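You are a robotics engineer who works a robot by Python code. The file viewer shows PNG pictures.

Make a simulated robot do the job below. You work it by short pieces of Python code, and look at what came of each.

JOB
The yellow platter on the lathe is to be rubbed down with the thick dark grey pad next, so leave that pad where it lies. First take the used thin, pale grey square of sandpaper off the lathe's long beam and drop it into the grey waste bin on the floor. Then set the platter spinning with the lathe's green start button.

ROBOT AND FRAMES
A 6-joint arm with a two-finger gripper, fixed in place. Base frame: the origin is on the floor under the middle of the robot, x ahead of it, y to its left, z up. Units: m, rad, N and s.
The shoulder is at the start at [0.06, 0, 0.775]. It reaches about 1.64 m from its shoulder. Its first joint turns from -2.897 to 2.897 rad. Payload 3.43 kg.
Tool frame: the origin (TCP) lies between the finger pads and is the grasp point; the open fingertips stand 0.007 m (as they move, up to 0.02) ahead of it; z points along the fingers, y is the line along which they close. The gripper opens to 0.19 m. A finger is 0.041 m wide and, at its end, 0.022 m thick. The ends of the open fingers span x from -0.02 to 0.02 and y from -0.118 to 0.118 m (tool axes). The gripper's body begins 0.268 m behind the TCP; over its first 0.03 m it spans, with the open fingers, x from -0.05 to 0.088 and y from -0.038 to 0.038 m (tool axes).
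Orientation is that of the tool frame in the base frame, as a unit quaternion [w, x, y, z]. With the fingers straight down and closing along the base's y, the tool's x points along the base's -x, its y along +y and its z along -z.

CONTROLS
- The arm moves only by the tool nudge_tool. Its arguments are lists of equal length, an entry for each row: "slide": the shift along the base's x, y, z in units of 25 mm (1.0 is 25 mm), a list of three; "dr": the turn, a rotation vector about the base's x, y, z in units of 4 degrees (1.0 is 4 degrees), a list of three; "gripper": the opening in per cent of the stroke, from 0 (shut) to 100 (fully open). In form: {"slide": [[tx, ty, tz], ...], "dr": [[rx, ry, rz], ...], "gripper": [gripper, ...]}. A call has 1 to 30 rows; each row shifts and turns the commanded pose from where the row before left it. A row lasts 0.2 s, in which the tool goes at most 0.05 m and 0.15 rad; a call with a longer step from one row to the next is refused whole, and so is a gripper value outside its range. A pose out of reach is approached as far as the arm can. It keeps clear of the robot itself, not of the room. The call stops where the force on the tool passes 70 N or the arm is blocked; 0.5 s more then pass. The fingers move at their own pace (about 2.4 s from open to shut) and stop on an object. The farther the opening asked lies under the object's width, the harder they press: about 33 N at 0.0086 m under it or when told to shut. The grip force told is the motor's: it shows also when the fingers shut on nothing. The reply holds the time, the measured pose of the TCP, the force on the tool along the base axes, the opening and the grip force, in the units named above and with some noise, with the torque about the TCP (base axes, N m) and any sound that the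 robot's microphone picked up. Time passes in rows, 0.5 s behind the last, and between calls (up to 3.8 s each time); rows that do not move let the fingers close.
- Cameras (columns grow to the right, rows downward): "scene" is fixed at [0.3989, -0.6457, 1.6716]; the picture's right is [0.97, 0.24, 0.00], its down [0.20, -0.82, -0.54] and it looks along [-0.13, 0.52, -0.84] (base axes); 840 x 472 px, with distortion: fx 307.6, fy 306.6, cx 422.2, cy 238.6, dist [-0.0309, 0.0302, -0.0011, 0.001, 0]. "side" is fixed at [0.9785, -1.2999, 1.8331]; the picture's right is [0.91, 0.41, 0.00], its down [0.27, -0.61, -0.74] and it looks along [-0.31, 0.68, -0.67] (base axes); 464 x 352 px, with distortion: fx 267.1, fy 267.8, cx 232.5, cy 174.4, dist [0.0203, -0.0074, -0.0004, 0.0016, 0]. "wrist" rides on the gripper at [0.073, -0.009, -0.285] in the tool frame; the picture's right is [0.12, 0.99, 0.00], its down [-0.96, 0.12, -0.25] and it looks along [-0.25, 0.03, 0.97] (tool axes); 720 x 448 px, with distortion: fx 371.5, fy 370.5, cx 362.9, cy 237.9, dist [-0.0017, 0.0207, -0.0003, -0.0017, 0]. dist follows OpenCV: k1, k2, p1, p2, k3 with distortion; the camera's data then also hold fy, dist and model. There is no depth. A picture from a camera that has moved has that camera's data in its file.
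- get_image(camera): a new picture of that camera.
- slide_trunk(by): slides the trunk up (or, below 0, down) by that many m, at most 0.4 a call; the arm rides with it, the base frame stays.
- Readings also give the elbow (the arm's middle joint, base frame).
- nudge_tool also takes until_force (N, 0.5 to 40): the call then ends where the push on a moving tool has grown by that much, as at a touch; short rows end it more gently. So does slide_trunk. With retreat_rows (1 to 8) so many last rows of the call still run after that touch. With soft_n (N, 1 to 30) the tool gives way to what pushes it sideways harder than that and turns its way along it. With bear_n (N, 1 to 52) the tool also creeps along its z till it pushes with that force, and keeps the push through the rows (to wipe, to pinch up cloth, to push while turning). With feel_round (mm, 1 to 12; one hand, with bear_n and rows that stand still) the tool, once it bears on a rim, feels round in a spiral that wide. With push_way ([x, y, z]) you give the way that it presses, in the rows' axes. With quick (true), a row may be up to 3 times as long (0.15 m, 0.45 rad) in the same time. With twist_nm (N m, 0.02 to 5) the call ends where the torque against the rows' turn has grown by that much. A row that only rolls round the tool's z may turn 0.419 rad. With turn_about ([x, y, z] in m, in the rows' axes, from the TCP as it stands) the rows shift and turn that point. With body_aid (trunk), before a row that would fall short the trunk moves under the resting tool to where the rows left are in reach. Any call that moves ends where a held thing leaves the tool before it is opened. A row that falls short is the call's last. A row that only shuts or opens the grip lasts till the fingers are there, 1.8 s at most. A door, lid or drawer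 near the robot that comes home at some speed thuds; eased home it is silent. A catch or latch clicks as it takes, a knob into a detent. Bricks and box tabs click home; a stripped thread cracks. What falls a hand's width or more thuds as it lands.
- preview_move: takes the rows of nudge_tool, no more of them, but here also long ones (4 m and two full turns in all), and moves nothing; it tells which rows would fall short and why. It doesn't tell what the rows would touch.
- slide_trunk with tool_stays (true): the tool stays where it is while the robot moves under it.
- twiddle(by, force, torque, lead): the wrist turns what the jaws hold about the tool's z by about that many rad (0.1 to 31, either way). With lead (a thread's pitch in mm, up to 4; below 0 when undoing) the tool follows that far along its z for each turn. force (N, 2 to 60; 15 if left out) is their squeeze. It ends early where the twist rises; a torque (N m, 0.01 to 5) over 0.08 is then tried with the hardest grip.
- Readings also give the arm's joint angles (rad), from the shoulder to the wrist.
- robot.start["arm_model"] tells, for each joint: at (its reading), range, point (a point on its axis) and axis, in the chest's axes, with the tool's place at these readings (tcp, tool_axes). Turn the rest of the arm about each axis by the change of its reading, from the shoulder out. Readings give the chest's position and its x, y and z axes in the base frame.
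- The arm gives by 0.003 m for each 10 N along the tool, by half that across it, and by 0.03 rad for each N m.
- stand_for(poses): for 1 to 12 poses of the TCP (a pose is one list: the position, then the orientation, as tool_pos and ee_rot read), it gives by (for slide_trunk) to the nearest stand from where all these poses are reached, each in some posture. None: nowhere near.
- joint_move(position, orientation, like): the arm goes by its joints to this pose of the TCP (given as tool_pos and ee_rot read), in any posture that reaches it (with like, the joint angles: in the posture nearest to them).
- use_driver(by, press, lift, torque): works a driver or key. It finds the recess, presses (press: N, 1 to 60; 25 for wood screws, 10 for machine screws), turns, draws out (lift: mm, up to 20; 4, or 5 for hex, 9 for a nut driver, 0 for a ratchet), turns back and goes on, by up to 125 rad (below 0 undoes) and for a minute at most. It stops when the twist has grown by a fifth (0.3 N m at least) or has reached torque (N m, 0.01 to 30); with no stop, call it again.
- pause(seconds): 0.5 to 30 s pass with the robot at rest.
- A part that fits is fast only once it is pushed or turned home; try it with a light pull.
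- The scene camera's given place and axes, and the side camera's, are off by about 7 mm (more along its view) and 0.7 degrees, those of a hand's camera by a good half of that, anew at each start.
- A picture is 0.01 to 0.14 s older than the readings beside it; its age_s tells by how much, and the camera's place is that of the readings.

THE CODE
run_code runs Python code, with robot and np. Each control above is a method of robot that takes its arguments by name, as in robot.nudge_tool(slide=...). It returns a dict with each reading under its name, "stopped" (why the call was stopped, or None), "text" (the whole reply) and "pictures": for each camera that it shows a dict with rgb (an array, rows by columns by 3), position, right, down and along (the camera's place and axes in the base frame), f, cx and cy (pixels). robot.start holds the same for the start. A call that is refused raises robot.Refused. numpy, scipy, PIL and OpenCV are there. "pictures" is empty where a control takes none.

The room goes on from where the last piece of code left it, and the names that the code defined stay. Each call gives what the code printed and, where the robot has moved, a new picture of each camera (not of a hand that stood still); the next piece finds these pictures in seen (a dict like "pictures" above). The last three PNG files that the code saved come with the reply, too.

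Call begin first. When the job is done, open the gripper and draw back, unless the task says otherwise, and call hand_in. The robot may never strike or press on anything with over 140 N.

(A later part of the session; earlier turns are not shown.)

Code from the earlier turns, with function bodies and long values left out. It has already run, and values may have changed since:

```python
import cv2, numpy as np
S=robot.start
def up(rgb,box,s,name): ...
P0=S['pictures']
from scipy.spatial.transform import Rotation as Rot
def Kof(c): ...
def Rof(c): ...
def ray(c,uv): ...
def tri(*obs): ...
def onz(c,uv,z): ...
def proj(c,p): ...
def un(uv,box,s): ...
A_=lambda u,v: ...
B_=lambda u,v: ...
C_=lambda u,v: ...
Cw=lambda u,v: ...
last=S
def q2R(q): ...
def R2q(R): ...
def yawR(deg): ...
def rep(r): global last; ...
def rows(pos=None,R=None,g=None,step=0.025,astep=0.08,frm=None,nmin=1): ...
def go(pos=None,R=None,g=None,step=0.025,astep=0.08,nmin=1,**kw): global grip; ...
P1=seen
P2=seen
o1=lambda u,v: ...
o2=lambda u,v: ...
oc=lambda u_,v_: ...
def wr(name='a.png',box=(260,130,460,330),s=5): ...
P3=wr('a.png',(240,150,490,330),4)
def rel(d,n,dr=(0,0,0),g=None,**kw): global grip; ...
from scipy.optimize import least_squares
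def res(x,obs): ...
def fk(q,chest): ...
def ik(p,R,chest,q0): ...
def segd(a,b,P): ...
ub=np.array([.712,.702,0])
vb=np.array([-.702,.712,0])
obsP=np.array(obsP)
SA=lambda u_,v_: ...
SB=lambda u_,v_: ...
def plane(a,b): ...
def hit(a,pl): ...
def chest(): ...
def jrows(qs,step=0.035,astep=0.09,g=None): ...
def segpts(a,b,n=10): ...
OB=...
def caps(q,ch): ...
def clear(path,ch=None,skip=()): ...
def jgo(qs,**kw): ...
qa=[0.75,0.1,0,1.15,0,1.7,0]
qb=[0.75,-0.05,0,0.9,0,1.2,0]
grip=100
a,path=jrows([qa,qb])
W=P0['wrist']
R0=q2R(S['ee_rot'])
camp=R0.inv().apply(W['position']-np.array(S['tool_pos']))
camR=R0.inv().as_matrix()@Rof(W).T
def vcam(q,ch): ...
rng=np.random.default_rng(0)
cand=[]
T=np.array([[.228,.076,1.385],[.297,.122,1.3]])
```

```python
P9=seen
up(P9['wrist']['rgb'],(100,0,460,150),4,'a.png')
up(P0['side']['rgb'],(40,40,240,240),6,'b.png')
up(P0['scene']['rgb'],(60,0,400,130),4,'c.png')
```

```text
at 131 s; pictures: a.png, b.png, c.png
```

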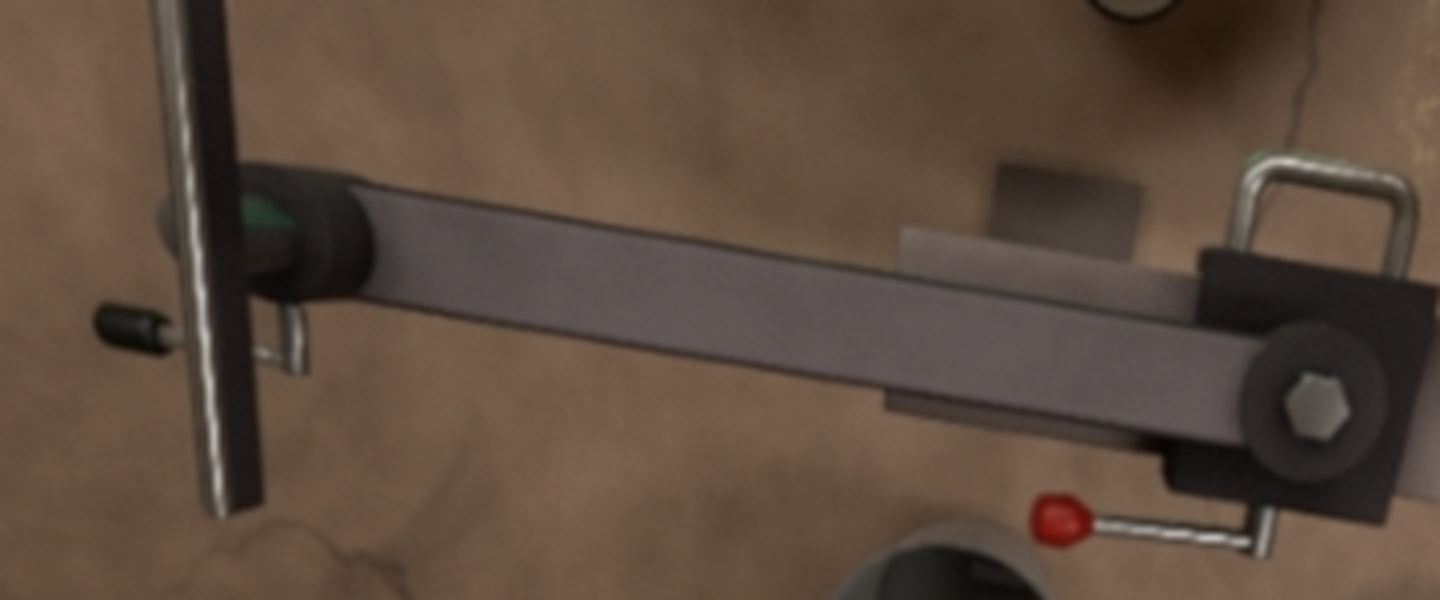

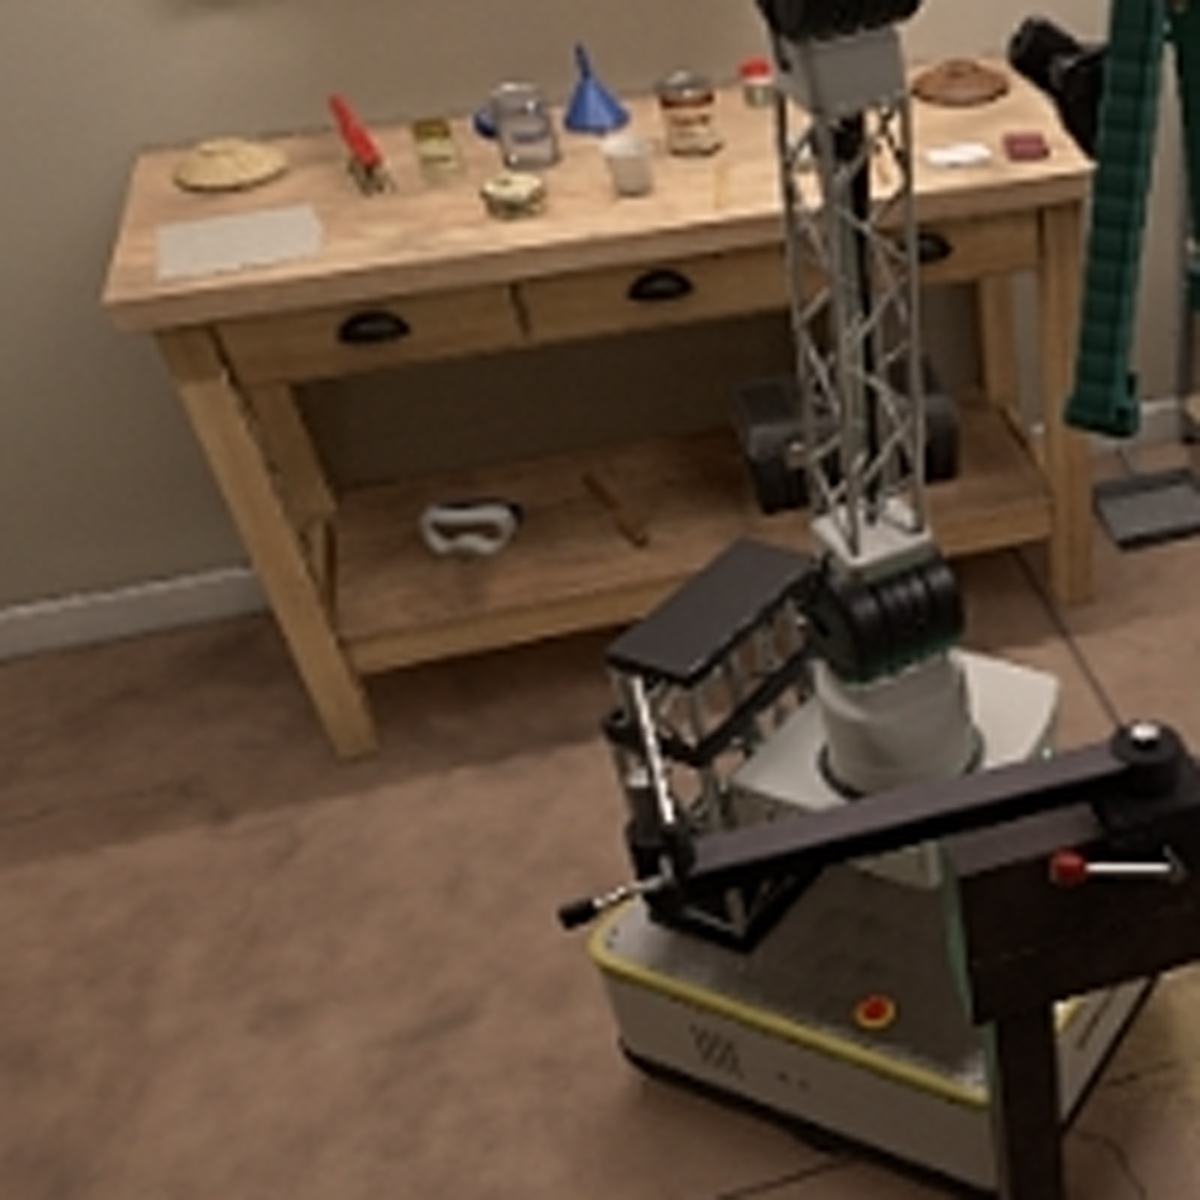

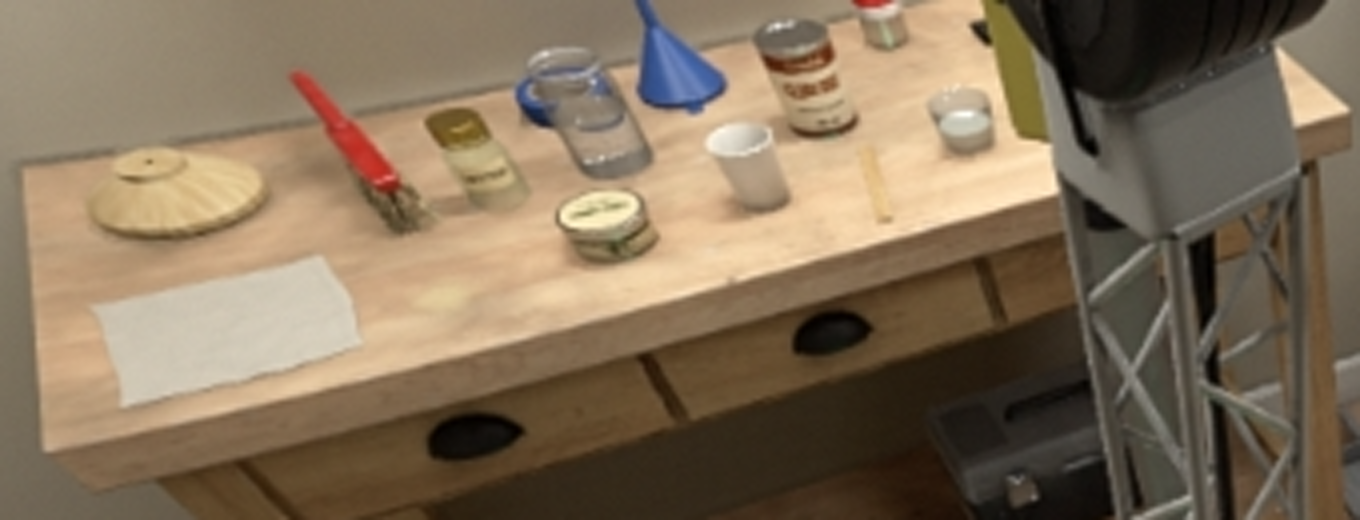

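```python
sc,sd=P0['scene'],P0['side']
D_=lambda u_,v_:(sd,un((u_,v_),(40,40),6))
E_=lambda u_,v_:(sc,un((u_,v_),(60,0),4))
F_=lambda u_,v_:(P9['wrist'],un((u_,v_),(100,0),4))
G_=lambda u_,v_:(sc,un((u_,v_),(300,300),4))
SA=lambda u_,v_:(sd,un((u_,v_),(160,0),5))
SB=lambda u_,v_:(sc,un((u_,v_),(400,0),4))
o3=lambda u_,v_:(P3,un((u_,v_),(240,150),4))
feats=[[C_(315,398),o1(321,275),o2(362,330),o3(294,440),A_(396,864),B_(481,594)],
[C_(422,330),o1(624,336),o2(656,393),o3(319,177),A_(355,815),B_(468,569)],
[C_(510,460),o1(543,688),o2(577,738),o3(667,217),A_(418,778),B_(511,561)],
[C_(402,525),o1(250,631),o2(294,684),o3(627,478),A_(460,831),B_(526,584)],
[C_(136,150),(P1['wrist'],(366,133)),(P2['wrist'],(374,18)),F_(1317,407),A_(276,890),D_(1146,736)],
[(P0['wrist'],(252.5,173.5)),(P1['wrist'],un((815,310),(200,0),7)),F_(1062,520),G_(773,199),D_(1068,868)],
[C_(707,306),o1(741,588),o2(712,738),A_(155,684),B_(563,780)],
[(P0['wrist'],(404,31)),(P1['wrist'],(521.5,81)),(P2['wrist'],(548.5,41)),G_(328,6),D_(875,1010)],
[F_(130,330),G_(140,546),D_(577,912)],
[F_(222,514),G_(305,542)],
[D_(105,300),E_(44,450)],[D_(138,153),E_(21,165)],[D_(160,278),E_(121,407)],[D_(315,206),E_(322,256)],[D_(334,97),E_(297,73)],
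[D_(374,326),E_(475,436)],[D_(660,285),E_(832,332)],[D_(686,80),E_(792,37)],[D_(1090,166),E_(1348,110)],
[SA(561,381),SB(455,208)],[SA(577,397),SB(492,238)],[SA(560,318),SB(467,97)],[SA(720,355),SB(918,207)],[A_(1115,280),B_(648,250)],[A_(472,865),B_(578,657)],[SA(297,264),SB(222,112)]]
def adj(c,x):
    if c is sc: p=x[0:6];loc=False
    elif c is sd: p=x[6:12];loc=False
    else: p=x[12:18];loc=True
    M=Rof(c).T;M2=M@Rot.from_rotvec(p[3:]).as_matrix()
    d=dict(c);d.update(position=c['position']+M@p[:3],right=M2[:,0],down=M2[:,1],along=M2[:,2]);return d
X0=np.array([tri(*f)[0] for f in feats])
sig=np.array([.005,.005,.01,.008,.008,.008]*2+[.003,.003,.005,.005,.005,.005])
def rs(x):
    X=x[18:].reshape(-1,3);out=list(x[:18]/sig)
    for f,p in zip(feats,X):
        for c,uv in f: out+=list((proj(adj(c,x),p)[0]-uv)/(0.6 if (c is sc or c is sd) else 1.0))
    return np.array(out)
s=least_squares(rs,np.r_[np.zeros(18),X0.ravel()],loss='soft_l1',x_scale=.01);XB=s.x;print(XB[:18].reshape(3,6),np.sqrt((s.fun**2).mean()))
def tri2(*obs): return tri(*[(adj(c,XB),uv) for c,uv in obs])
print('paper',XB[18:30].reshape(4,3).mean(0))
print('lamp back',tri2(SA(255,228),SB(112,32)),tri2(D_(1026,40),SB(112,32)))
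print('lamp joint',tri2(SA(297,264),SB(222,112)))
print('lamp shade',tri2(SA(330,285),SB(250,125)))
print('green',tri2(SA(561,381),SB(455,208)),'red',tri2(SA(577,397),SB(492,238)))
print('platter',tri2(A_(345,318),B_(513,330)))
aj=lambda o:(adj(o[0],XB),o[1])
pl=plane(aj(SB(240,100)),aj(SB(420,0)))
for p in [(310,250),(500,148),(795,0)]: print('arm',hit(aj(SA(*p)),pl))
pl=plane(aj((sc,(327,5))),aj((sc,(360,165))))
for p in [(177,45),(183,100)]: print('mast',hit(aj((sd,p)),pl))
```

```text
[[ 0.0004 -0.0008 -0.0063 -0.0068  0.0064 -0.0068]
 [ 0.0017 -0.0032 -0.0028  0.0087  0.0083 -0.0038]
 [ 0.0024  0.0004 -0.0003  0.0029 -0.0032 -0.0028]] 9.276201268519443
paper [ 0.6715 -0.2043  0.9176]
lamp back (array([0.228 , 0.0931, 1.3888]), [0.002, 0.002]) (array([0.2262, 0.0977, 1.3844]), [0.0004, 0.0004])
lamp joint (array([0.2949, 0.062 , 1.3701]), [0.0008, 0.0008])
lamp shade (array([0.3002, 0.136 , 1.3303]), [0.0018, 0.0018])
green (array([0.4435, 0.6315, 1.0671]), [0.0011, 0.0011]) red (array([0.482 , 0.5885, 1.0656]), [0.0007, 0.0007])
platter (array([0.5304, 0.2387, 1.1092]), [0.0015, 0.0015])
arm [0.3211 0.0417 1.3938]
arm [0.5114 0.0777 1.5014]
arm [0.7525 0.1548 1.6269]
mast [-0.0609  0.1906  1.3315]
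mast [-0.0602  0.1815  0.9712]
at 131 s; pictures: none, as the robot has not moved
```

```python
OB['lamp']=[(p,.04) for p in segpts([.228,.095,1.387],[.27,.12,1.355],3)]+[(np.array([.30,.136,1.33]),.075),(np.array([.295,.062,1.37]),.025)]
OB['lamparm']=[(p,.03) for p in segpts([.295,.062,1.37],[.755,.17,1.63],15)+segpts([.755,.17,1.63],[.98,.33,1.05],15)]
OB['mast']=[(p,.03) for p in segpts([-.06,.185,.7],[-.06,.185,1.4],15)]
OB['head']=[(p,.08) for p in segpts([-.06,.185,1.42],[-.02,.185,1.62],5)]
gb=np.array([.4435,.6315,1.067])
OB['panel']=[(gb-vb*a+[0,0,z]+ub*.02,.02) for a in np.arange(-.02,.16,.03) for z in np.arange(-.09,.1,.03)]
def pressR(tilt,side='left',az=44.6):
    h=np.array([np.cos(np.radians(az)),np.sin(np.radians(az)),0]);l=np.array([-h[1],h[0],0])
    z=h*np.cos(np.radians(tilt))+np.array([0,0,-np.sin(np.radians(tilt))])
    x={'left':l,'right':-l,'down':np.cross(l,z),'up':-np.cross(l,z)}[side]
    return Rot.from_matrix(np.array([x,np.cross(z,x),z]).T)
for cz in (.8545,.7746,.68):
  for tilt in (10,20,30):
    for back in (.13,.02):
        ch=np.array([0,0,cz]);R=pressR(tilt);p=gb-ub*back
        q=ik(p,R,ch,[-1.3,-.1,0,2.1,0.9,-.6,0.5]);
        print(cz,tilt,back,q.round(2),{k:v for k,v in clear([q],ch).items() if v[0]<.12 and k!='panel'})
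```

```text
0.8545 10 0.13 [-1.57 -0.12 -0.    2.75  0.93 -1.06  1.16] {'lamp': (0.064, 'fore'), 'mast': (0.025, 'fore'), 'head': (-0.002, 'fore')}
0.8545 10 0.02 [-1.34 -0.    0.    2.63  0.68 -0.98  1.25] {'lamp': (0.049, 'fore'), 'mast': (0.068, 'fore'), 'head': (-0.011, 'elbow')}
0.8545 20 0.13 [-1.52 -0.23  0.    2.63  1.16 -0.77  0.85] {'lamp': (0.058, 'fore'), 'mast': (0.034, 'fore'), 'head': (0.006, 'fore')}
0.8545 20 0.02 [-1.31 -0.09 -0.    2.52  0.89 -0.66  1.  ] {'lamp': (0.041, 'fore'), 'mast': (0.071, 'fore'), 'head': (0.008, 'fore')}
0.8545 30 0.13 [-1.45 -0.27  0.    2.5   1.54 -0.57  0.41] {'lamp': (0.051, 'fore'), 'mast': (0.047, 'fore'), 'head': (0.003, 'fore')}
0.8545 30 0.02 [-1.27 -0.13 -0.    2.39  1.34 -0.43  0.52] {'lamp': (0.043, 'fore'), 'mast': (0.083, 'fore'), 'head': (0.011, 'fore')}
0.7746 10 0.13 [-1.57 -0.27 -0.    2.63  1.09 -0.91  0.89] {'lamp': (0.074, 'fore'), 'mast': (0.025, 'fore'), 'head': (0.046, 'fore')}
0.7746 10 0.02 [-1.34 -0.13 -0.    2.52  0.81 -0.8   1.05] {'lamp': (0.037, 'fore'), 'mast': (0.065, 'fore'), 'head': (0.023, 'fore')}
0.7746 20 0.13 [-1.52 -0.33 -0.    2.5   1.4  -0.7   0.53] {'lamp': (0.067, 'fore'), 'mast': (0.034, 'fore'), 'head': (0.034, 'fore')}
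0.7746 20 0.02 [-1.31 -0.18 -0.    2.4   1.15 -0.55  0.68] {'lamp': (0.033, 'fore'), 'lamparm': (0.116, 'fore'), 'mast': (0.069, 'fore'), 'head': (0.024, 'fore')}
0.7746 30 0.13 [-1.45 -0.34  0.    2.37  1.84 -0.59  0.05] {'lamp': (0.052, 'fore'), 'mast': (0.048, 'fore'), 'head': (0.016, 'fore')}
0.7746 30 0.02 [-1.27 -0.19 -0.    2.26  1.75 -0.43  0.07] {'lamp': (0.028, 'fore'), 'lamparm': (0.114, 'fore'), 'mast': (0.075, 'fore'), 'head': (0.024, 'fore')}
0.68 10 0.13 [-1.57 -0.37 -0.    2.47  1.29 -0.82  0.57] {'lamp': (0.11, 'fore'), 'mast': (0.025, 'fore'), 'head': (0.095, 'fore')}
0.68 10 0.02 [-1.34 -0.23  0.    2.38  1.03 -0.65  0.75] {'lamp': (0.065, 'fore'), 'mast': (0.064, 'fore'), 'head': (0.062, 'fore')}
0.68 20 0.13 [-1.52 -0.39 -0.    2.34  1.67 -0.69  0.17] {'lamp': (0.09, 'fore'), 'mast': (0.035, 'fore'), 'head': (0.064, 'fore')}
0.68 20 0.02 [-1.31 -0.25  0.    2.25  1.52 -0.5   0.25] {'lamp': (0.05, 'fore'), 'mast': (0.069, 'fore'), 'head': (0.05, 'fore')}
0.68 30 0.13 [-1.45 -0.38  0.    2.2   2.1  -0.67 -0.27] {'lamp': (0.064, 'fore'), 'mast': (0.046, 'fore'), 'head': (0.035, 'fore')}
0.68 30 0.02 [-1.27 -0.24  0.    2.11  2.13 -0.5  -0.36] {'lamp': (0.032, 'fore'), 'lamparm': (0.112, 'fore'), 'mast': (0.075, 'fore'), 'head': (0.038, 'fore')}
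at 131 s; pictures: none, as the robot has not moved
```

```python
hs=np.array([.66,.36,1.11])
OB['headstock']=[(hs+ub*s_+vb*a+[0,0,z],.03) for s_ in (0,.1,.2) for a in np.arange(-.1,.21,.05) for z in np.arange(-.5,.15,.05)]
qb=[0.75,-0.05,0,0.9,0,0.7,0]
qc=[-0.5,-0.12,0,0.95,0,0.7,0]
qd=[-1.42,-0.15,0,1.0,0,0.7,0]
ch68=np.array([0,0,.68])
qv=ik(gb-ub*.10,pressR(10,'right'),ch68,[-1.5,-.3,0,2.4,-2,.8,.6]);print(qv)
qp=ik(gb-ub*.015,pressR(10,'right'),ch68,qv);print(qp)
def lin(a,b,n=20): return [np.array(a)+(np.array(b)-np.array(a))*i/n for i in range(n+1)]
f=lambda d:{k:v for k,v in d.items() if v[0]<.15}
print(f(clear(lin(last['joint angles'],qb))));print(f(clear(lin(qb,qc))));print(f(clear(lin(qc,qd))))
qe=[-1.45,-0.3,0,1.6,0,0.75,0.3]
print(f(clear(lin(qd,qe))))
for cz in (.8545,.8,.75,.7,.68): print(cz,f(clear([qe],np.array([0,0,cz]))))
qf=[-1.48,-0.35,0,2.3,0,0.75,0.6]
print(f(clear(lin(qe,qf),ch68)));print(f(clear(lin(qf,qv),ch68)));print(f(clear(lin(qv,qp),ch68)))
grip=50
a,path=jrows([qb]);print(len(path),robot.preview_move(**a)['text'])
r=jgo([qb])
a,path=jrows([qc,qd],step=.06,astep=.15);print(len(path),robot.preview_move(**{k:v[:30] for k,v in a.items()})['text'])
```

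```text
[-1.4933 -0.3347 -0.      2.4508 -1.9229  0.7585  0.6181]
[-1.3305 -0.2234  0.      2.3757 -2.119   0.6501  0.7608]
{'lamp': (0.079, 'upper'), 'lamparm': (0.114, 'upper'), 'mast': (0.126, 'upper'), 'head': (0.052, 'elbow')}
{'lamp': (0.085, 'upper'), 'lamparm': (0.143, 'upper'), 'mast': (0.119, 'upper'), 'head': (0.006, 'elbow')}
{'lamp': (0.115, 'upper'), 'mast': (0.125, 'upper'), 'head': (0.018, 'elbow')}
{'lamp': (0.117, 'upper'), 'mast': (0.126, 'upper'), 'head': (-0.024, 'fore')}
0.8545 {'mast': (0.126, 'upper'), 'head': (-0.024, 'fore')}
0.8 {'mast': (0.126, 'upper'), 'head': (-0.042, 'fore')}
0.75 {'lamp': (0.128, 'fore'), 'mast': (0.126, 'upper'), 'head': (-0.037, 'fore')}
0.7 {'lamp': (0.094, 'fore'), 'mast': (0.095, 'fore'), 'head': (-0.027, 'fore')}
0.68 {'lamp': (0.083, 'fore'), 'mast': (0.083, 'fore'), 'head': (-0.024, 'fore')}
{'lamp': (0.052, 'fore'), 'lamparm': (0.133, 'fore'), 'mast': (0.041, 'fore'), 'head': (-0.024, 'fore')}
{'lamp': (0.078, 'fore'), 'lamparm': (0.142, 'fore'), 'mast': (0.039, 'fore'), 'head': (0.054, 'fore'), 'panel': (0.055, 'fingers'), 'headstock': (0.059, 'fingers')}
{'lamp': (0.062, 'fore'), 'lamparm': (0.129, 'fore'), 'platter': (0.135, 'cam'), 'mast': (0.039, 'fore'), 'head': (0.061, 'fore'), 'panel': (-0.029, 'fingers'), 'headstock': (0.071, 'fingers')}
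22 every row is in reach
pos [ 0.6318 -0.5325  1.9459] rot [ 0.664  0.258  0.651 -0.26 ] F [-0.4, 1.0, -0.4] M [-0.01, -0.01, -0.01] w 0.0949 gf 0.0 stop None
   joints [0.749, -0.049, 0.0, 0.894, -0.005, 0.709, 0.007] elbow [0.0697, -0.0099, 1.5627]
29 every row is in reach
at 135 s; pictures: scene, wrist, side
```

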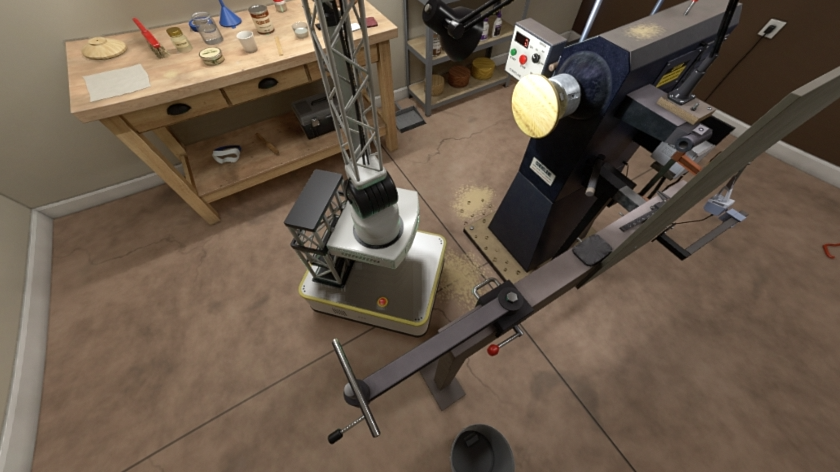

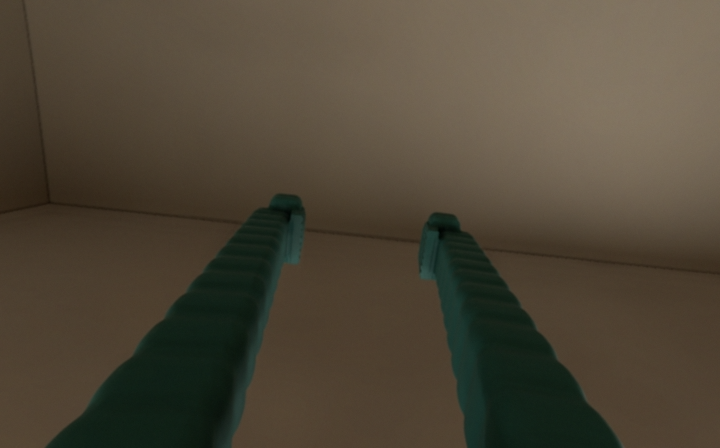

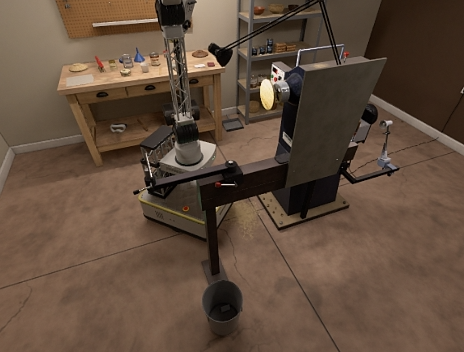

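```python
def ony(o,y):
    o_,d=ray(*aj(o));return o_+d*(y-o_[1])/d[1]
for y in (.135,.185,.235):
    print(y,[ony((sd,p),y).round(3) for p in [(175,50),(186,45),(196,10),(180,7)]])
r=jgo([[0.1,-0.1,0,0.93,0,0.7,0]],step=.03)
r=jgo([qc],step=.02)
Pn=robot.get_image(camera='scene')['pictures']['scene'];up(Pn['rgb'],(260,0,560,200),4,'a.png')
Pd=robot.get_image(camera='side')['pictures']['side'];up(Pd['rgb'],(140,0,300,140),6,'b.png')
```

```text
0.135 [array([-0.041,  0.135,  1.32 ]), array([0.042, 0.135, 1.358]), array([0.127, 0.135, 1.542]), array([0.027, 0.135, 1.548])]
0.185 [array([-0.077,  0.185,  1.302]), array([0.009, 0.185, 1.342]), array([0.097, 0.185, 1.532]), array([-0.006,  0.185,  1.538])]
0.235 [array([-0.112,  0.235,  1.284]), array([-0.024,  0.235,  1.325]), array([0.067, 0.235, 1.521]), array([-0.039,  0.235,  1.528])]
pos [ 0.795  -0.0748  1.9589] rot [ 0.722  0.037  0.69  -0.039] F [-0.2, -0.2, -0.2] M [0.0, 0.01, 0.06] w 0.0949 gf 0.0 stop None
   joints [0.096, -0.105, 0.0, 0.946, -0.017, 0.684, 0.012] elbow [0.033, 0.0035, 1.5649]
pos [0.6972 0.3472 1.9611] rot [ 0.7   -0.173  0.669  0.18 ] F [0.2, 1.0, 0.7] M [0.04, 0.02, 0.01] w 0.0949 gf 0.0 stop None
   joints [-0.494, -0.12, 0.0, 0.955, 0.014, 0.691, -0.012] elbow [0.0289, -0.0195, 1.5631]
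at 144 s; pictures: scene, wrist, side, a.png, b.png
```

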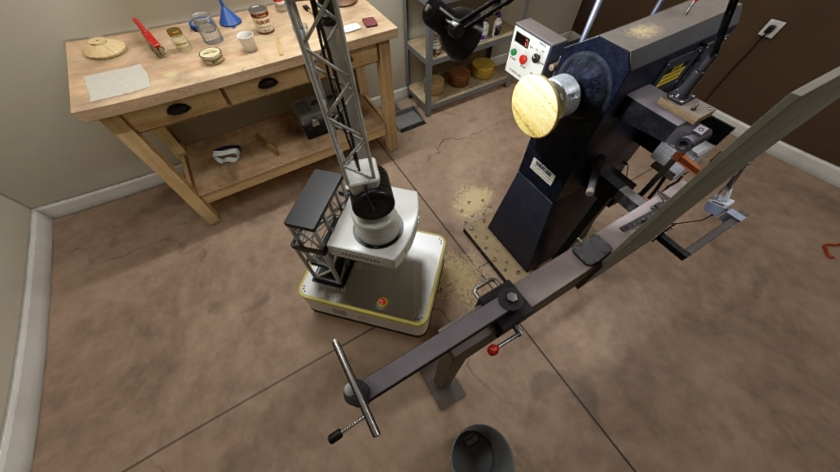

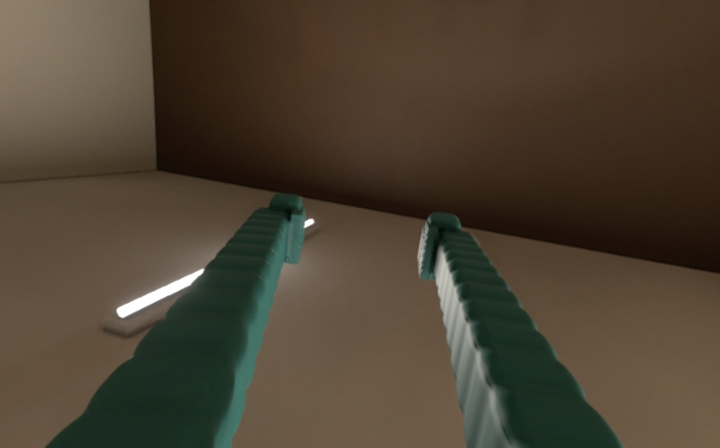

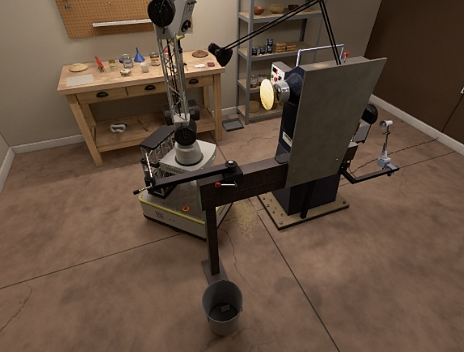

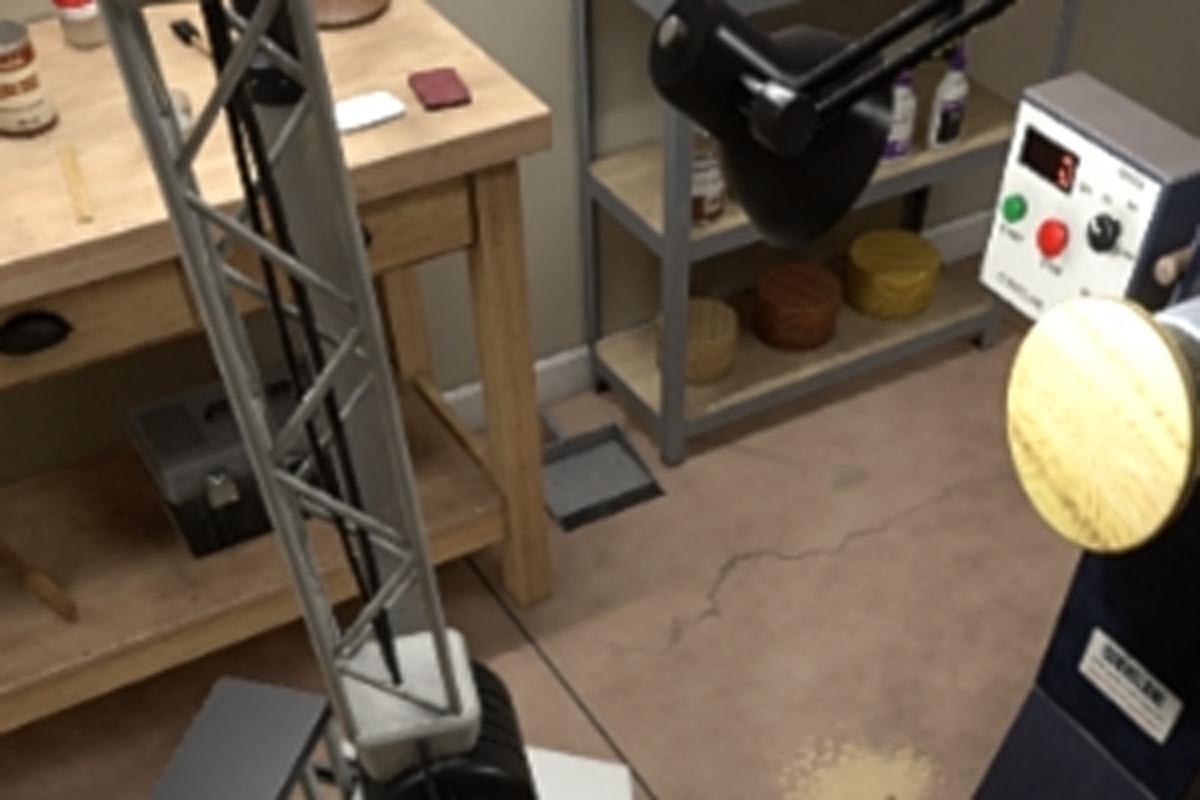

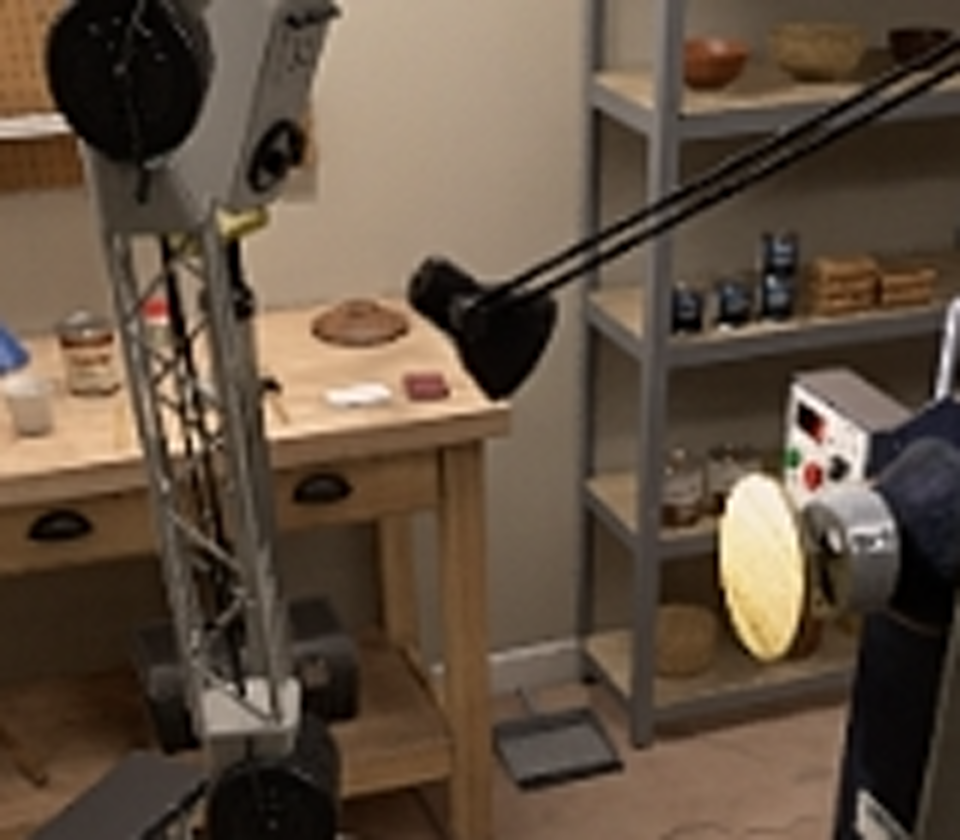

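```python
def boxd(P,c,M,h):
    L=np.abs((P-c)@M)-h
    return np.linalg.norm(np.maximum(L,0),axis=1)+np.minimum(L.max(1),0)
def boxes(q,ch):
    pts,R=fk(q,ch);T=R.as_matrix();tcp=pts[-1]
    a4=Rot.from_rotvec([0,0,-q[0]]).apply([0,1,0])
    du=pts[2]-pts[1];du/=np.linalg.norm(du);d=pts[5]-pts[4];d/=np.linalg.norm(d)
    Mu=np.array([du,a4,np.cross(du,a4)]).T;Mf=np.array([d,a4,np.cross(d,a4)]).T
    return {'upper':(pts[1]+du*.35,Mu,np.array([.35,.035,.035]),.01),'elbow':(pts[3],Mu,np.array([.02,.02,.02]),.05),
      'fore':(pts[5]-d*.26,Mf,np.array([.25,.025,.025]),.027),'wrist':(pts[5],Mf,np.array([.01,.01,.01]),.05),
      'hand':(tcp-T[:,2]*.34,T,np.array([.02,.02,.06]),.035),'fingers':(tcp-T[:,2]*.13,T,np.array([.015,.045,.14]),.008),'cam':(tcp+T@[.08,0,-.29],T,np.array([.01,.01,.01]),.02)}
hd=[]
for t in np.linspace(0,1,8):
    c=np.array([-.035,.185,.55])*(1-t)+np.array([.035,.185,.755])*t
    for a in (-.03,0,.03):
        for b in (-.035,0,.035): hd.append((c+a*np.array([.95,0,-.32])+[0,b,0],.012))
OB['head']=hd;OB['mast']=[(p,.025) for p in segpts([-.06,.185,-.1],[-.06,.185,.52],20)]
OBA={k:(np.array([o[0] for o in v_]),np.array([o[1] for o in v_])) for k,v_ in OB.items()}
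def clear(path,ch=None,skip=()):
    ch=chest() if ch is None else ch;best={}
    for q in path:
        for ln,(c,M,h,rad) in boxes(q,ch).items():
            for on,(P,rr) in OBA.items():
                if on in skip: continue
                if on in('head','mast'): P=P+[0,0,ch[2]]
                dd=(boxd(P,c,M,h)-rr-rad).min()
                if on not in best or dd<best[on][0]: best[on]=(round(float(dd),3),ln)
    return best
out=[]
for cz in (.8545,.7746,.70,.63):
  for tilt in (0,15,30,45,55):
    for az in (35,44.6,55,65,75):
        ch=np.array([0,0,cz]);R=pressR(tilt,'right',az)
        q=ik(gb-ub*.015,R,ch,[-1.3,-.2,0,2.1,-2.2,.7,.6]);q2=ik(gb-ub*.07,R,ch,q)
        if max(q[3],q2[3])>2.52 or abs(q[5])<.3: continue
        c=clear([q,q2],ch,skip=('panel','board','rest','headstock'))
        out.append((min(x[0] for x in c.values()),cz,tilt,az,q.round(2),{k:x for k,x in c.items() if x[0]<.1}))
out.sort(key=lambda o:-o[0])
for o in out[:25]: print(o)
```

```text
(0.041, 0.63, 0, 65, array([-0.89, -0.25, -0.  ,  2.44, -3.54,  0.66,  1.89]), {'lamp': (0.071, 'fore'), 'platter': (0.041, 'cam'), 'head': (0.055, 'fore')})
(0.036, 0.63, 0, 55, array([-1.12, -0.25, -0.  ,  2.45, -2.87,  0.64,  1.35]), {'lamp': (0.09, 'fore'), 'platter': (0.09, 'cam'), 'head': (0.036, 'fore')})
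(0.032, 0.7, 15, 55, array([-1.12, -0.26, -0.  ,  2.37, -2.63,  0.31,  1.12]), {'lamp': (0.042, 'fore'), 'platter': (0.091, 'cam'), 'head': (0.032, 'fore')})
(0.027, 0.8545, 55, 75, array([-0.9 , -0.05, -0.  ,  2.03, -2.75, -0.64,  0.9 ]), {'lamp': (0.042, 'fore'), 'head': (0.027, 'fore')})
(0.018, 0.8545, 55, 65, array([-0.98, -0.07,  0.  ,  2.04, -2.98, -0.57,  1.3 ]), {'lamp': (0.049, 'fore'), 'head': (0.018, 'fore')})
(0.015, 0.8545, 45, 55, array([-1.08, -0.13,  0.  ,  2.19, -0.28,  0.3 , -1.22]), {'lamp': (0.034, 'fore'), 'head': (0.015, 'fore')})
(0.015, 0.7746, 55, 65, array([-0.98, -0.1 ,  0.  ,  1.91, -3.01, -0.73,  1.34]), {'lamp': (0.019, 'fore'), 'head': (0.015, 'fore')})
(0.012, 0.8545, 45, 65, array([-0.96, -0.12, -0.  ,  2.19, -2.74, -0.32,  1.06]), {'lamp': (0.012, 'fore'), 'lamparm': (0.092, 'fore'), 'head': (0.028, 'fore')})
(0.012, 0.7746, 45, 55, array([-1.08, -0.16, -0.  ,  2.06, -3.33, -0.47,  1.82]), {'lamp': (0.019, 'fore'), 'head': (0.012, 'fore')})
(0.009, 0.7746, 55, 75, array([-0.9 , -0.08,  0.  ,  1.89, -2.81, -0.78,  0.99]), {'lamp': (0.009, 'fore'), 'lamparm': (0.085, 'fore'), 'head': (0.025, 'fore')})
(0.008, 0.8545, 55, 55, array([-1.06, -0.07, -0.  ,  2.04, -0.11,  0.56, -1.39]), {'lamp': (0.062, 'fore'), 'head': (0.008, 'fore')})
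(0.007, 0.7746, 15, 44.6, array([-1.32, -0.16, -0.  ,  2.46, -2.2 ,  0.66,  0.9 ]), {'lamp': (0.047, 'fore'), 'mast': (0.071, 'fore'), 'head': (0.007, 'fore')})
(0.007, 0.63, 0, 44.6, array([-1.34, -0.21, -0.  ,  2.42, -2.33,  0.82,  0.94]), {'lamp': (0.094, 'fore'), 'mast': (0.066, 'fore'), 'head': (0.007, 'fore')})
(0.006, 0.63, 30, 55, array([-1.1 , -0.27, -0.  ,  2.03, -0.35,  0.36, -1.17]), {'lamp': (0.025, 'fore'), 'head': (0.006, 'fore')})
(0.005, 0.7, 15, 65, array([-0.9 , -0.26,  0.  ,  2.37, -3.85,  0.35,  2.19]), {'lamp': (0.005, 'fore'), 'lamparm': (0.085, 'fore'), 'platter': (0.044, 'cam'), 'head': (0.051, 'fore')})
(0.004, 0.8545, 30, 44.6, array([-1.26, -0.12,  0.  ,  2.38, -1.81,  0.43,  0.52]), {'lamp': (0.048, 'fore'), 'mast': (0.083, 'fore'), 'head': (0.004, 'fore')})
(0.004, 0.7746, 55, 55, array([-1.06, -0.1 , -0.  ,  1.91, -3.23, -0.72,  1.72]), {'lamp': (0.033, 'fore'), 'head': (0.004, 'fore')})
(0.004, 0.7, 15, 44.6, array([-1.32, -0.23, -0.  ,  2.34, -1.97,  0.57,  0.62]), {'lamp': (0.055, 'fore'), 'mast': (0.071, 'fore'), 'head': (0.004, 'fore')})
(0.003, 0.7, 45, 55, array([-1.08, -0.18,  0.  ,  1.93, -3.29, -0.61,  1.77]), {'lamp': (0.011, 'fore'), 'lamparm': (0.096, 'fore'), 'head': (0.003, 'fore')})
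(0.002, 0.7746, 30, 44.6, array([-1.26, -0.19,  0.  ,  2.26, -1.4 ,  0.42,  0.07]), {'lamp': (0.039, 'fore'), 'mast': (0.089, 'fore'), 'head': (0.002, 'fore')})
(0.001, 0.7, 55, 55, array([-1.06, -0.11,  0.  ,  1.77, -3.22, -0.87,  1.71]), {'lamp': (0.013, 'fore'), 'lamparm': (0.099, 'fore'), 'head': (0.001, 'fore')})
(0.001, 0.63, 55, 55, array([-1.06, -0.1 ,  0.  ,  1.63, -3.21, -1.  ,  1.69]), {'lamp': (0.009, 'fore'), 'lamparm': (0.093, 'fore'), 'head': (0.001, 'fore')})
(-0.001, 0.8545, 45, 44.6, array([-1.19, -0.1 , -0.  ,  2.17, -0.74,  0.44, -0.58]), {'lamp': (0.059, 'fore'), 'head': (-0.001, 'fore')})
(-0.001, 0.7, 55, 65, array([-0.98, -0.1 ,  0.  ,  1.77, -3.03, -0.87,  1.37]), {'lamp': (-0.001, 'fore'), 'lamparm': (0.085, 'fore'), 'head': (0.013, 'fore')})
(-0.002, 0.63, 45, 55, array([-1.08, -0.18,  0.  ,  1.8 , -3.26, -0.75,  1.74]), {'lamp': (0.011, 'fore'), 'lamparm': (0.096, 'fore'), 'head': (-0.002, 'fore')})
at 144 s; pictures: none, as the robot has not moved
```

```python
def prow(Q):
    ch=chest();F=[fk(q,ch) for q in [np.array(last['joint angles'],float)]+list(Q)]
    return dict(slide=[((F[i+1][0][-1]-F[i][0][-1])/.025).tolist() for i in range(len(Q))],
      dr=[((F[i+1][1]*F[i][1].inv()).as_rotvec()/np.radians(4)).tolist() for i in range(len(Q))],gripper=[grip]*len(Q))
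for az in (45,55,62,70,76,82,88):
    q1=-np.radians(az)
    qs=[q1,-.25,0,1.05,0,.6,0]
    Q=lin(last['joint angles'],qs,6)[1:]+[np.array([q1,-.25,0,x,0,.6,0]) for x in np.arange(1.1,2.52,.1)]
    t=robot.preview_move(**prow(Q))['text'];print(az,len(Q),t, clear(Q)['head'])
```

```text
45 21 every row is in reach (0.04, 'fore')
55 21 every row is in reach (0.019, 'fore')
62 21 would fall short: row 16, 17, 18, 19, 20, 21 (row 16: the arm would meet the robot's body; short by 0.083 m and 0.105 rad; another posture of the arm reaches the last pose; with body_aid the robot looks for a place from which the rows are in reach) (0.004, 'fore')
70 21 would fall short: row 14, 15, 16, 17, 18, 19, 20, 21 (row 14: the arm would meet the robot's body; short by 0.018 m and 0.017 rad; another posture of the arm reaches the last pose; with body_aid the robot looks for a place from which the rows are in reach) (-0.016, 'fore')
76 21 would fall short: row 14, 15, 16, 17, 18, 19, 20, 21 (row 14: the arm would meet the robot's body; short by 0.06 m and 0.07 rad; another posture of the arm reaches the last pose; with body_aid the robot looks for a place from which the rows are in reach) (-0.031, 'fore')
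82 21 would fall short: row 13, 14, 15, 16, 17, 18, 19, 20, 21 (row 13: the arm would meet the robot's body; short by 0.005 m and 0.0 rad; another posture of the arm reaches the last pose; with body_aid the robot looks for a place from which the rows are in reach) (-0.046, 'fore')
88 21 would fall short: row 13, 14, 15, 16, 17, 18, 19, 20, 21 (row 13: the arm would meet the robot's body; short by 0.039 m and 0.052 rad; another posture of the arm reaches the last pose; with body_aid the robot looks for a place from which the rows are in reach) (-0.059, 'fore')
at 144 s; pictures: scene, wrist, side
```

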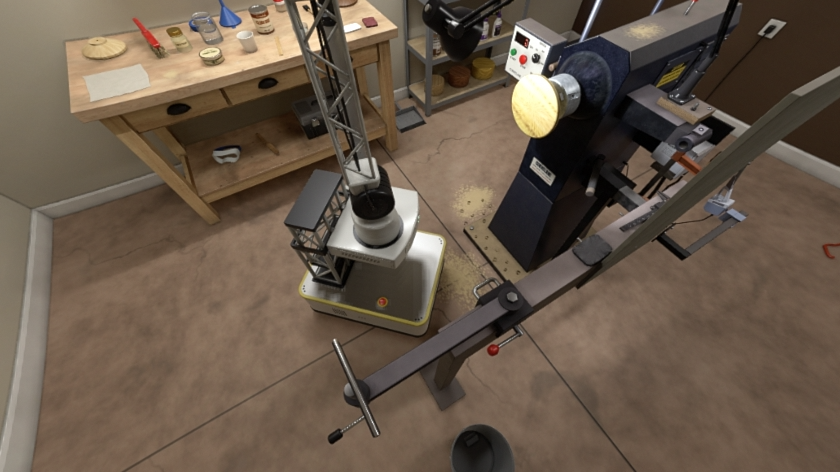

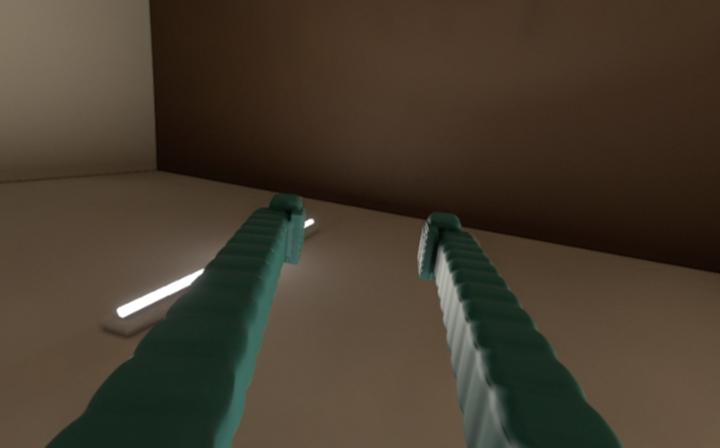

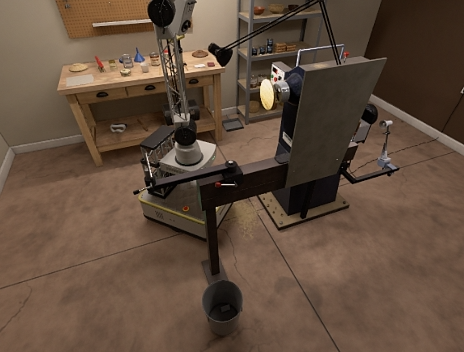

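```python
T=np.array([[.228,.095,1.387],[.30,.136,1.33],gb,[.035,.185,1.6]])
for q1 in (-.5,-.9):
  for q7 in (0,1.0,1.57,-1.57):
    q=[q1,-.27,0,1.0,0,1.93,q7];c=vcam(q,chest())
    print(q1,q7,proj(c,T).round(0).ravel(),c['position'].round(2),f(clear(lin(last['joint angles'],q))))
```

```text
-0.5 0 [  398.   -43.   386.    40.   516.   197.  1856. -1145.] [0.2  0.07 1.81] {'lamparm': (0.1, 'fingers'), 'head': (0.078, 'elbow')}
-0.5 1.0 [  173.    56.   243.    99.   474.    45.  -615. -2669.] [0.19 0.14 1.83] {'lamparm': (0.102, 'fingers'), 'head': (0.078, 'elbow')}
-0.5 1.57 [  136.   184.   214.   180.   387.    -0. -1093.  -781.] [0.21 0.17 1.84] {'lamparm': (0.108, 'fingers'), 'head': (0.078, 'elbow')}
-0.5 -1.57 [580. 242. 508. 222. 344. 318. 815. 690.] [0.3  0.05 1.85] {'lamparm': (0.114, 'fingers'), 'head': (0.078, 'elbow')}
-0.9 0 [ 316.  -76.  295.    8.  395.  214.  808. -177.] [0.17 0.12 1.81] {'mast': (0.143, 'upper'), 'head': (0.078, 'elbow')}
-0.9 1.0 [ 118.  109.  179.  158.  415.  168.  152. -376.] [0.13 0.18 1.83] {'mast': (0.143, 'upper'), 'head': (0.078, 'elbow')}
-0.9 1.57 [ 123.  252.  196.  260.  404.  140. -127. -100.] [0.14 0.21 1.84] {'mast': (0.143, 'upper'), 'head': (0.078, 'elbow')}
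-0.9 -1.57 [615. 175. 543. 140. 323. 207. 666. 539.] [0.26 0.14 1.85] {'mast': (0.143, 'upper'), 'head': (0.078, 'elbow')}
at 144 s; pictures: none, as the robot has not moved
```

```python
grip=80
r=jgo([[-.55,-.25,0,1.0,0,1.2,1.2],[-.55,-.25,0,1.0,0,1.9,1.45]],step=.03)
r=rep(robot.pause(seconds=0.7))
V1=robot.get_image(camera='wrist')['pictures']['wrist'];up(V1['rgb'],(0,0,720,448),2,'a.png')
r=jgo([[-.95,-.25,0,1.0,0,1.9,1.0]],step=.02)
r=rep(robot.pause(seconds=0.7))
V2=robot.get_image(camera='wrist')['pictures']['wrist'];up(V2['rgb'],(0,0,720,448),2,'b.png')
```

```text
pos [0.3857 0.2002 1.5925] rot [0.133 0.422 0.872 0.21 ] F [0.2, -0.2, 0.7] M [-0.04, 0.02, -0.02] w 0.1516 gf 0.0 stop None
   joints [-0.55, -0.258, 0.0, 1.012, 0.002, 1.883, 1.45] elbow [-0.0562, -0.071, 1.5485]
pos [0.3848 0.2002 1.5928] rot [0.13  0.422 0.873 0.207] F [0.0, -0.8, -0.7] M [0.01, -0.01, 0.0] w 0.1516 gf 0.0 stop None
   joints [-0.546, -0.251, 0.0, 1.002, 0.005, 1.897, 1.45] elbow [-0.0506, -0.0679, 1.5513]
pos [0.2834 0.3109 1.5947] rot [0.137 0.023 0.969 0.202] F [-0.1, 0.4, -0.2] M [0.04, 0.06, 0.03] w 0.1516 gf 0.1 stop None
   joints [-0.946, -0.248, 0.0, 0.995, 0.003, 1.902, 0.995] elbow [-0.0133, -0.1037, 1.5524]
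pos [0.2834 0.3108 1.5948] rot [0.136 0.023 0.969 0.203] F [0.2, 0.2, 0.1] M [0.01, -0.02, 0.01] w 0.1516 gf 0.1 stop None
   joints [-0.941, -0.248, 0.0, 0.995, 0.009, 1.902, 0.995] elbow [-0.015, -0.1034, 1.5482]
at 154 s; pictures: scene, wrist, side, a.png, b.png
```

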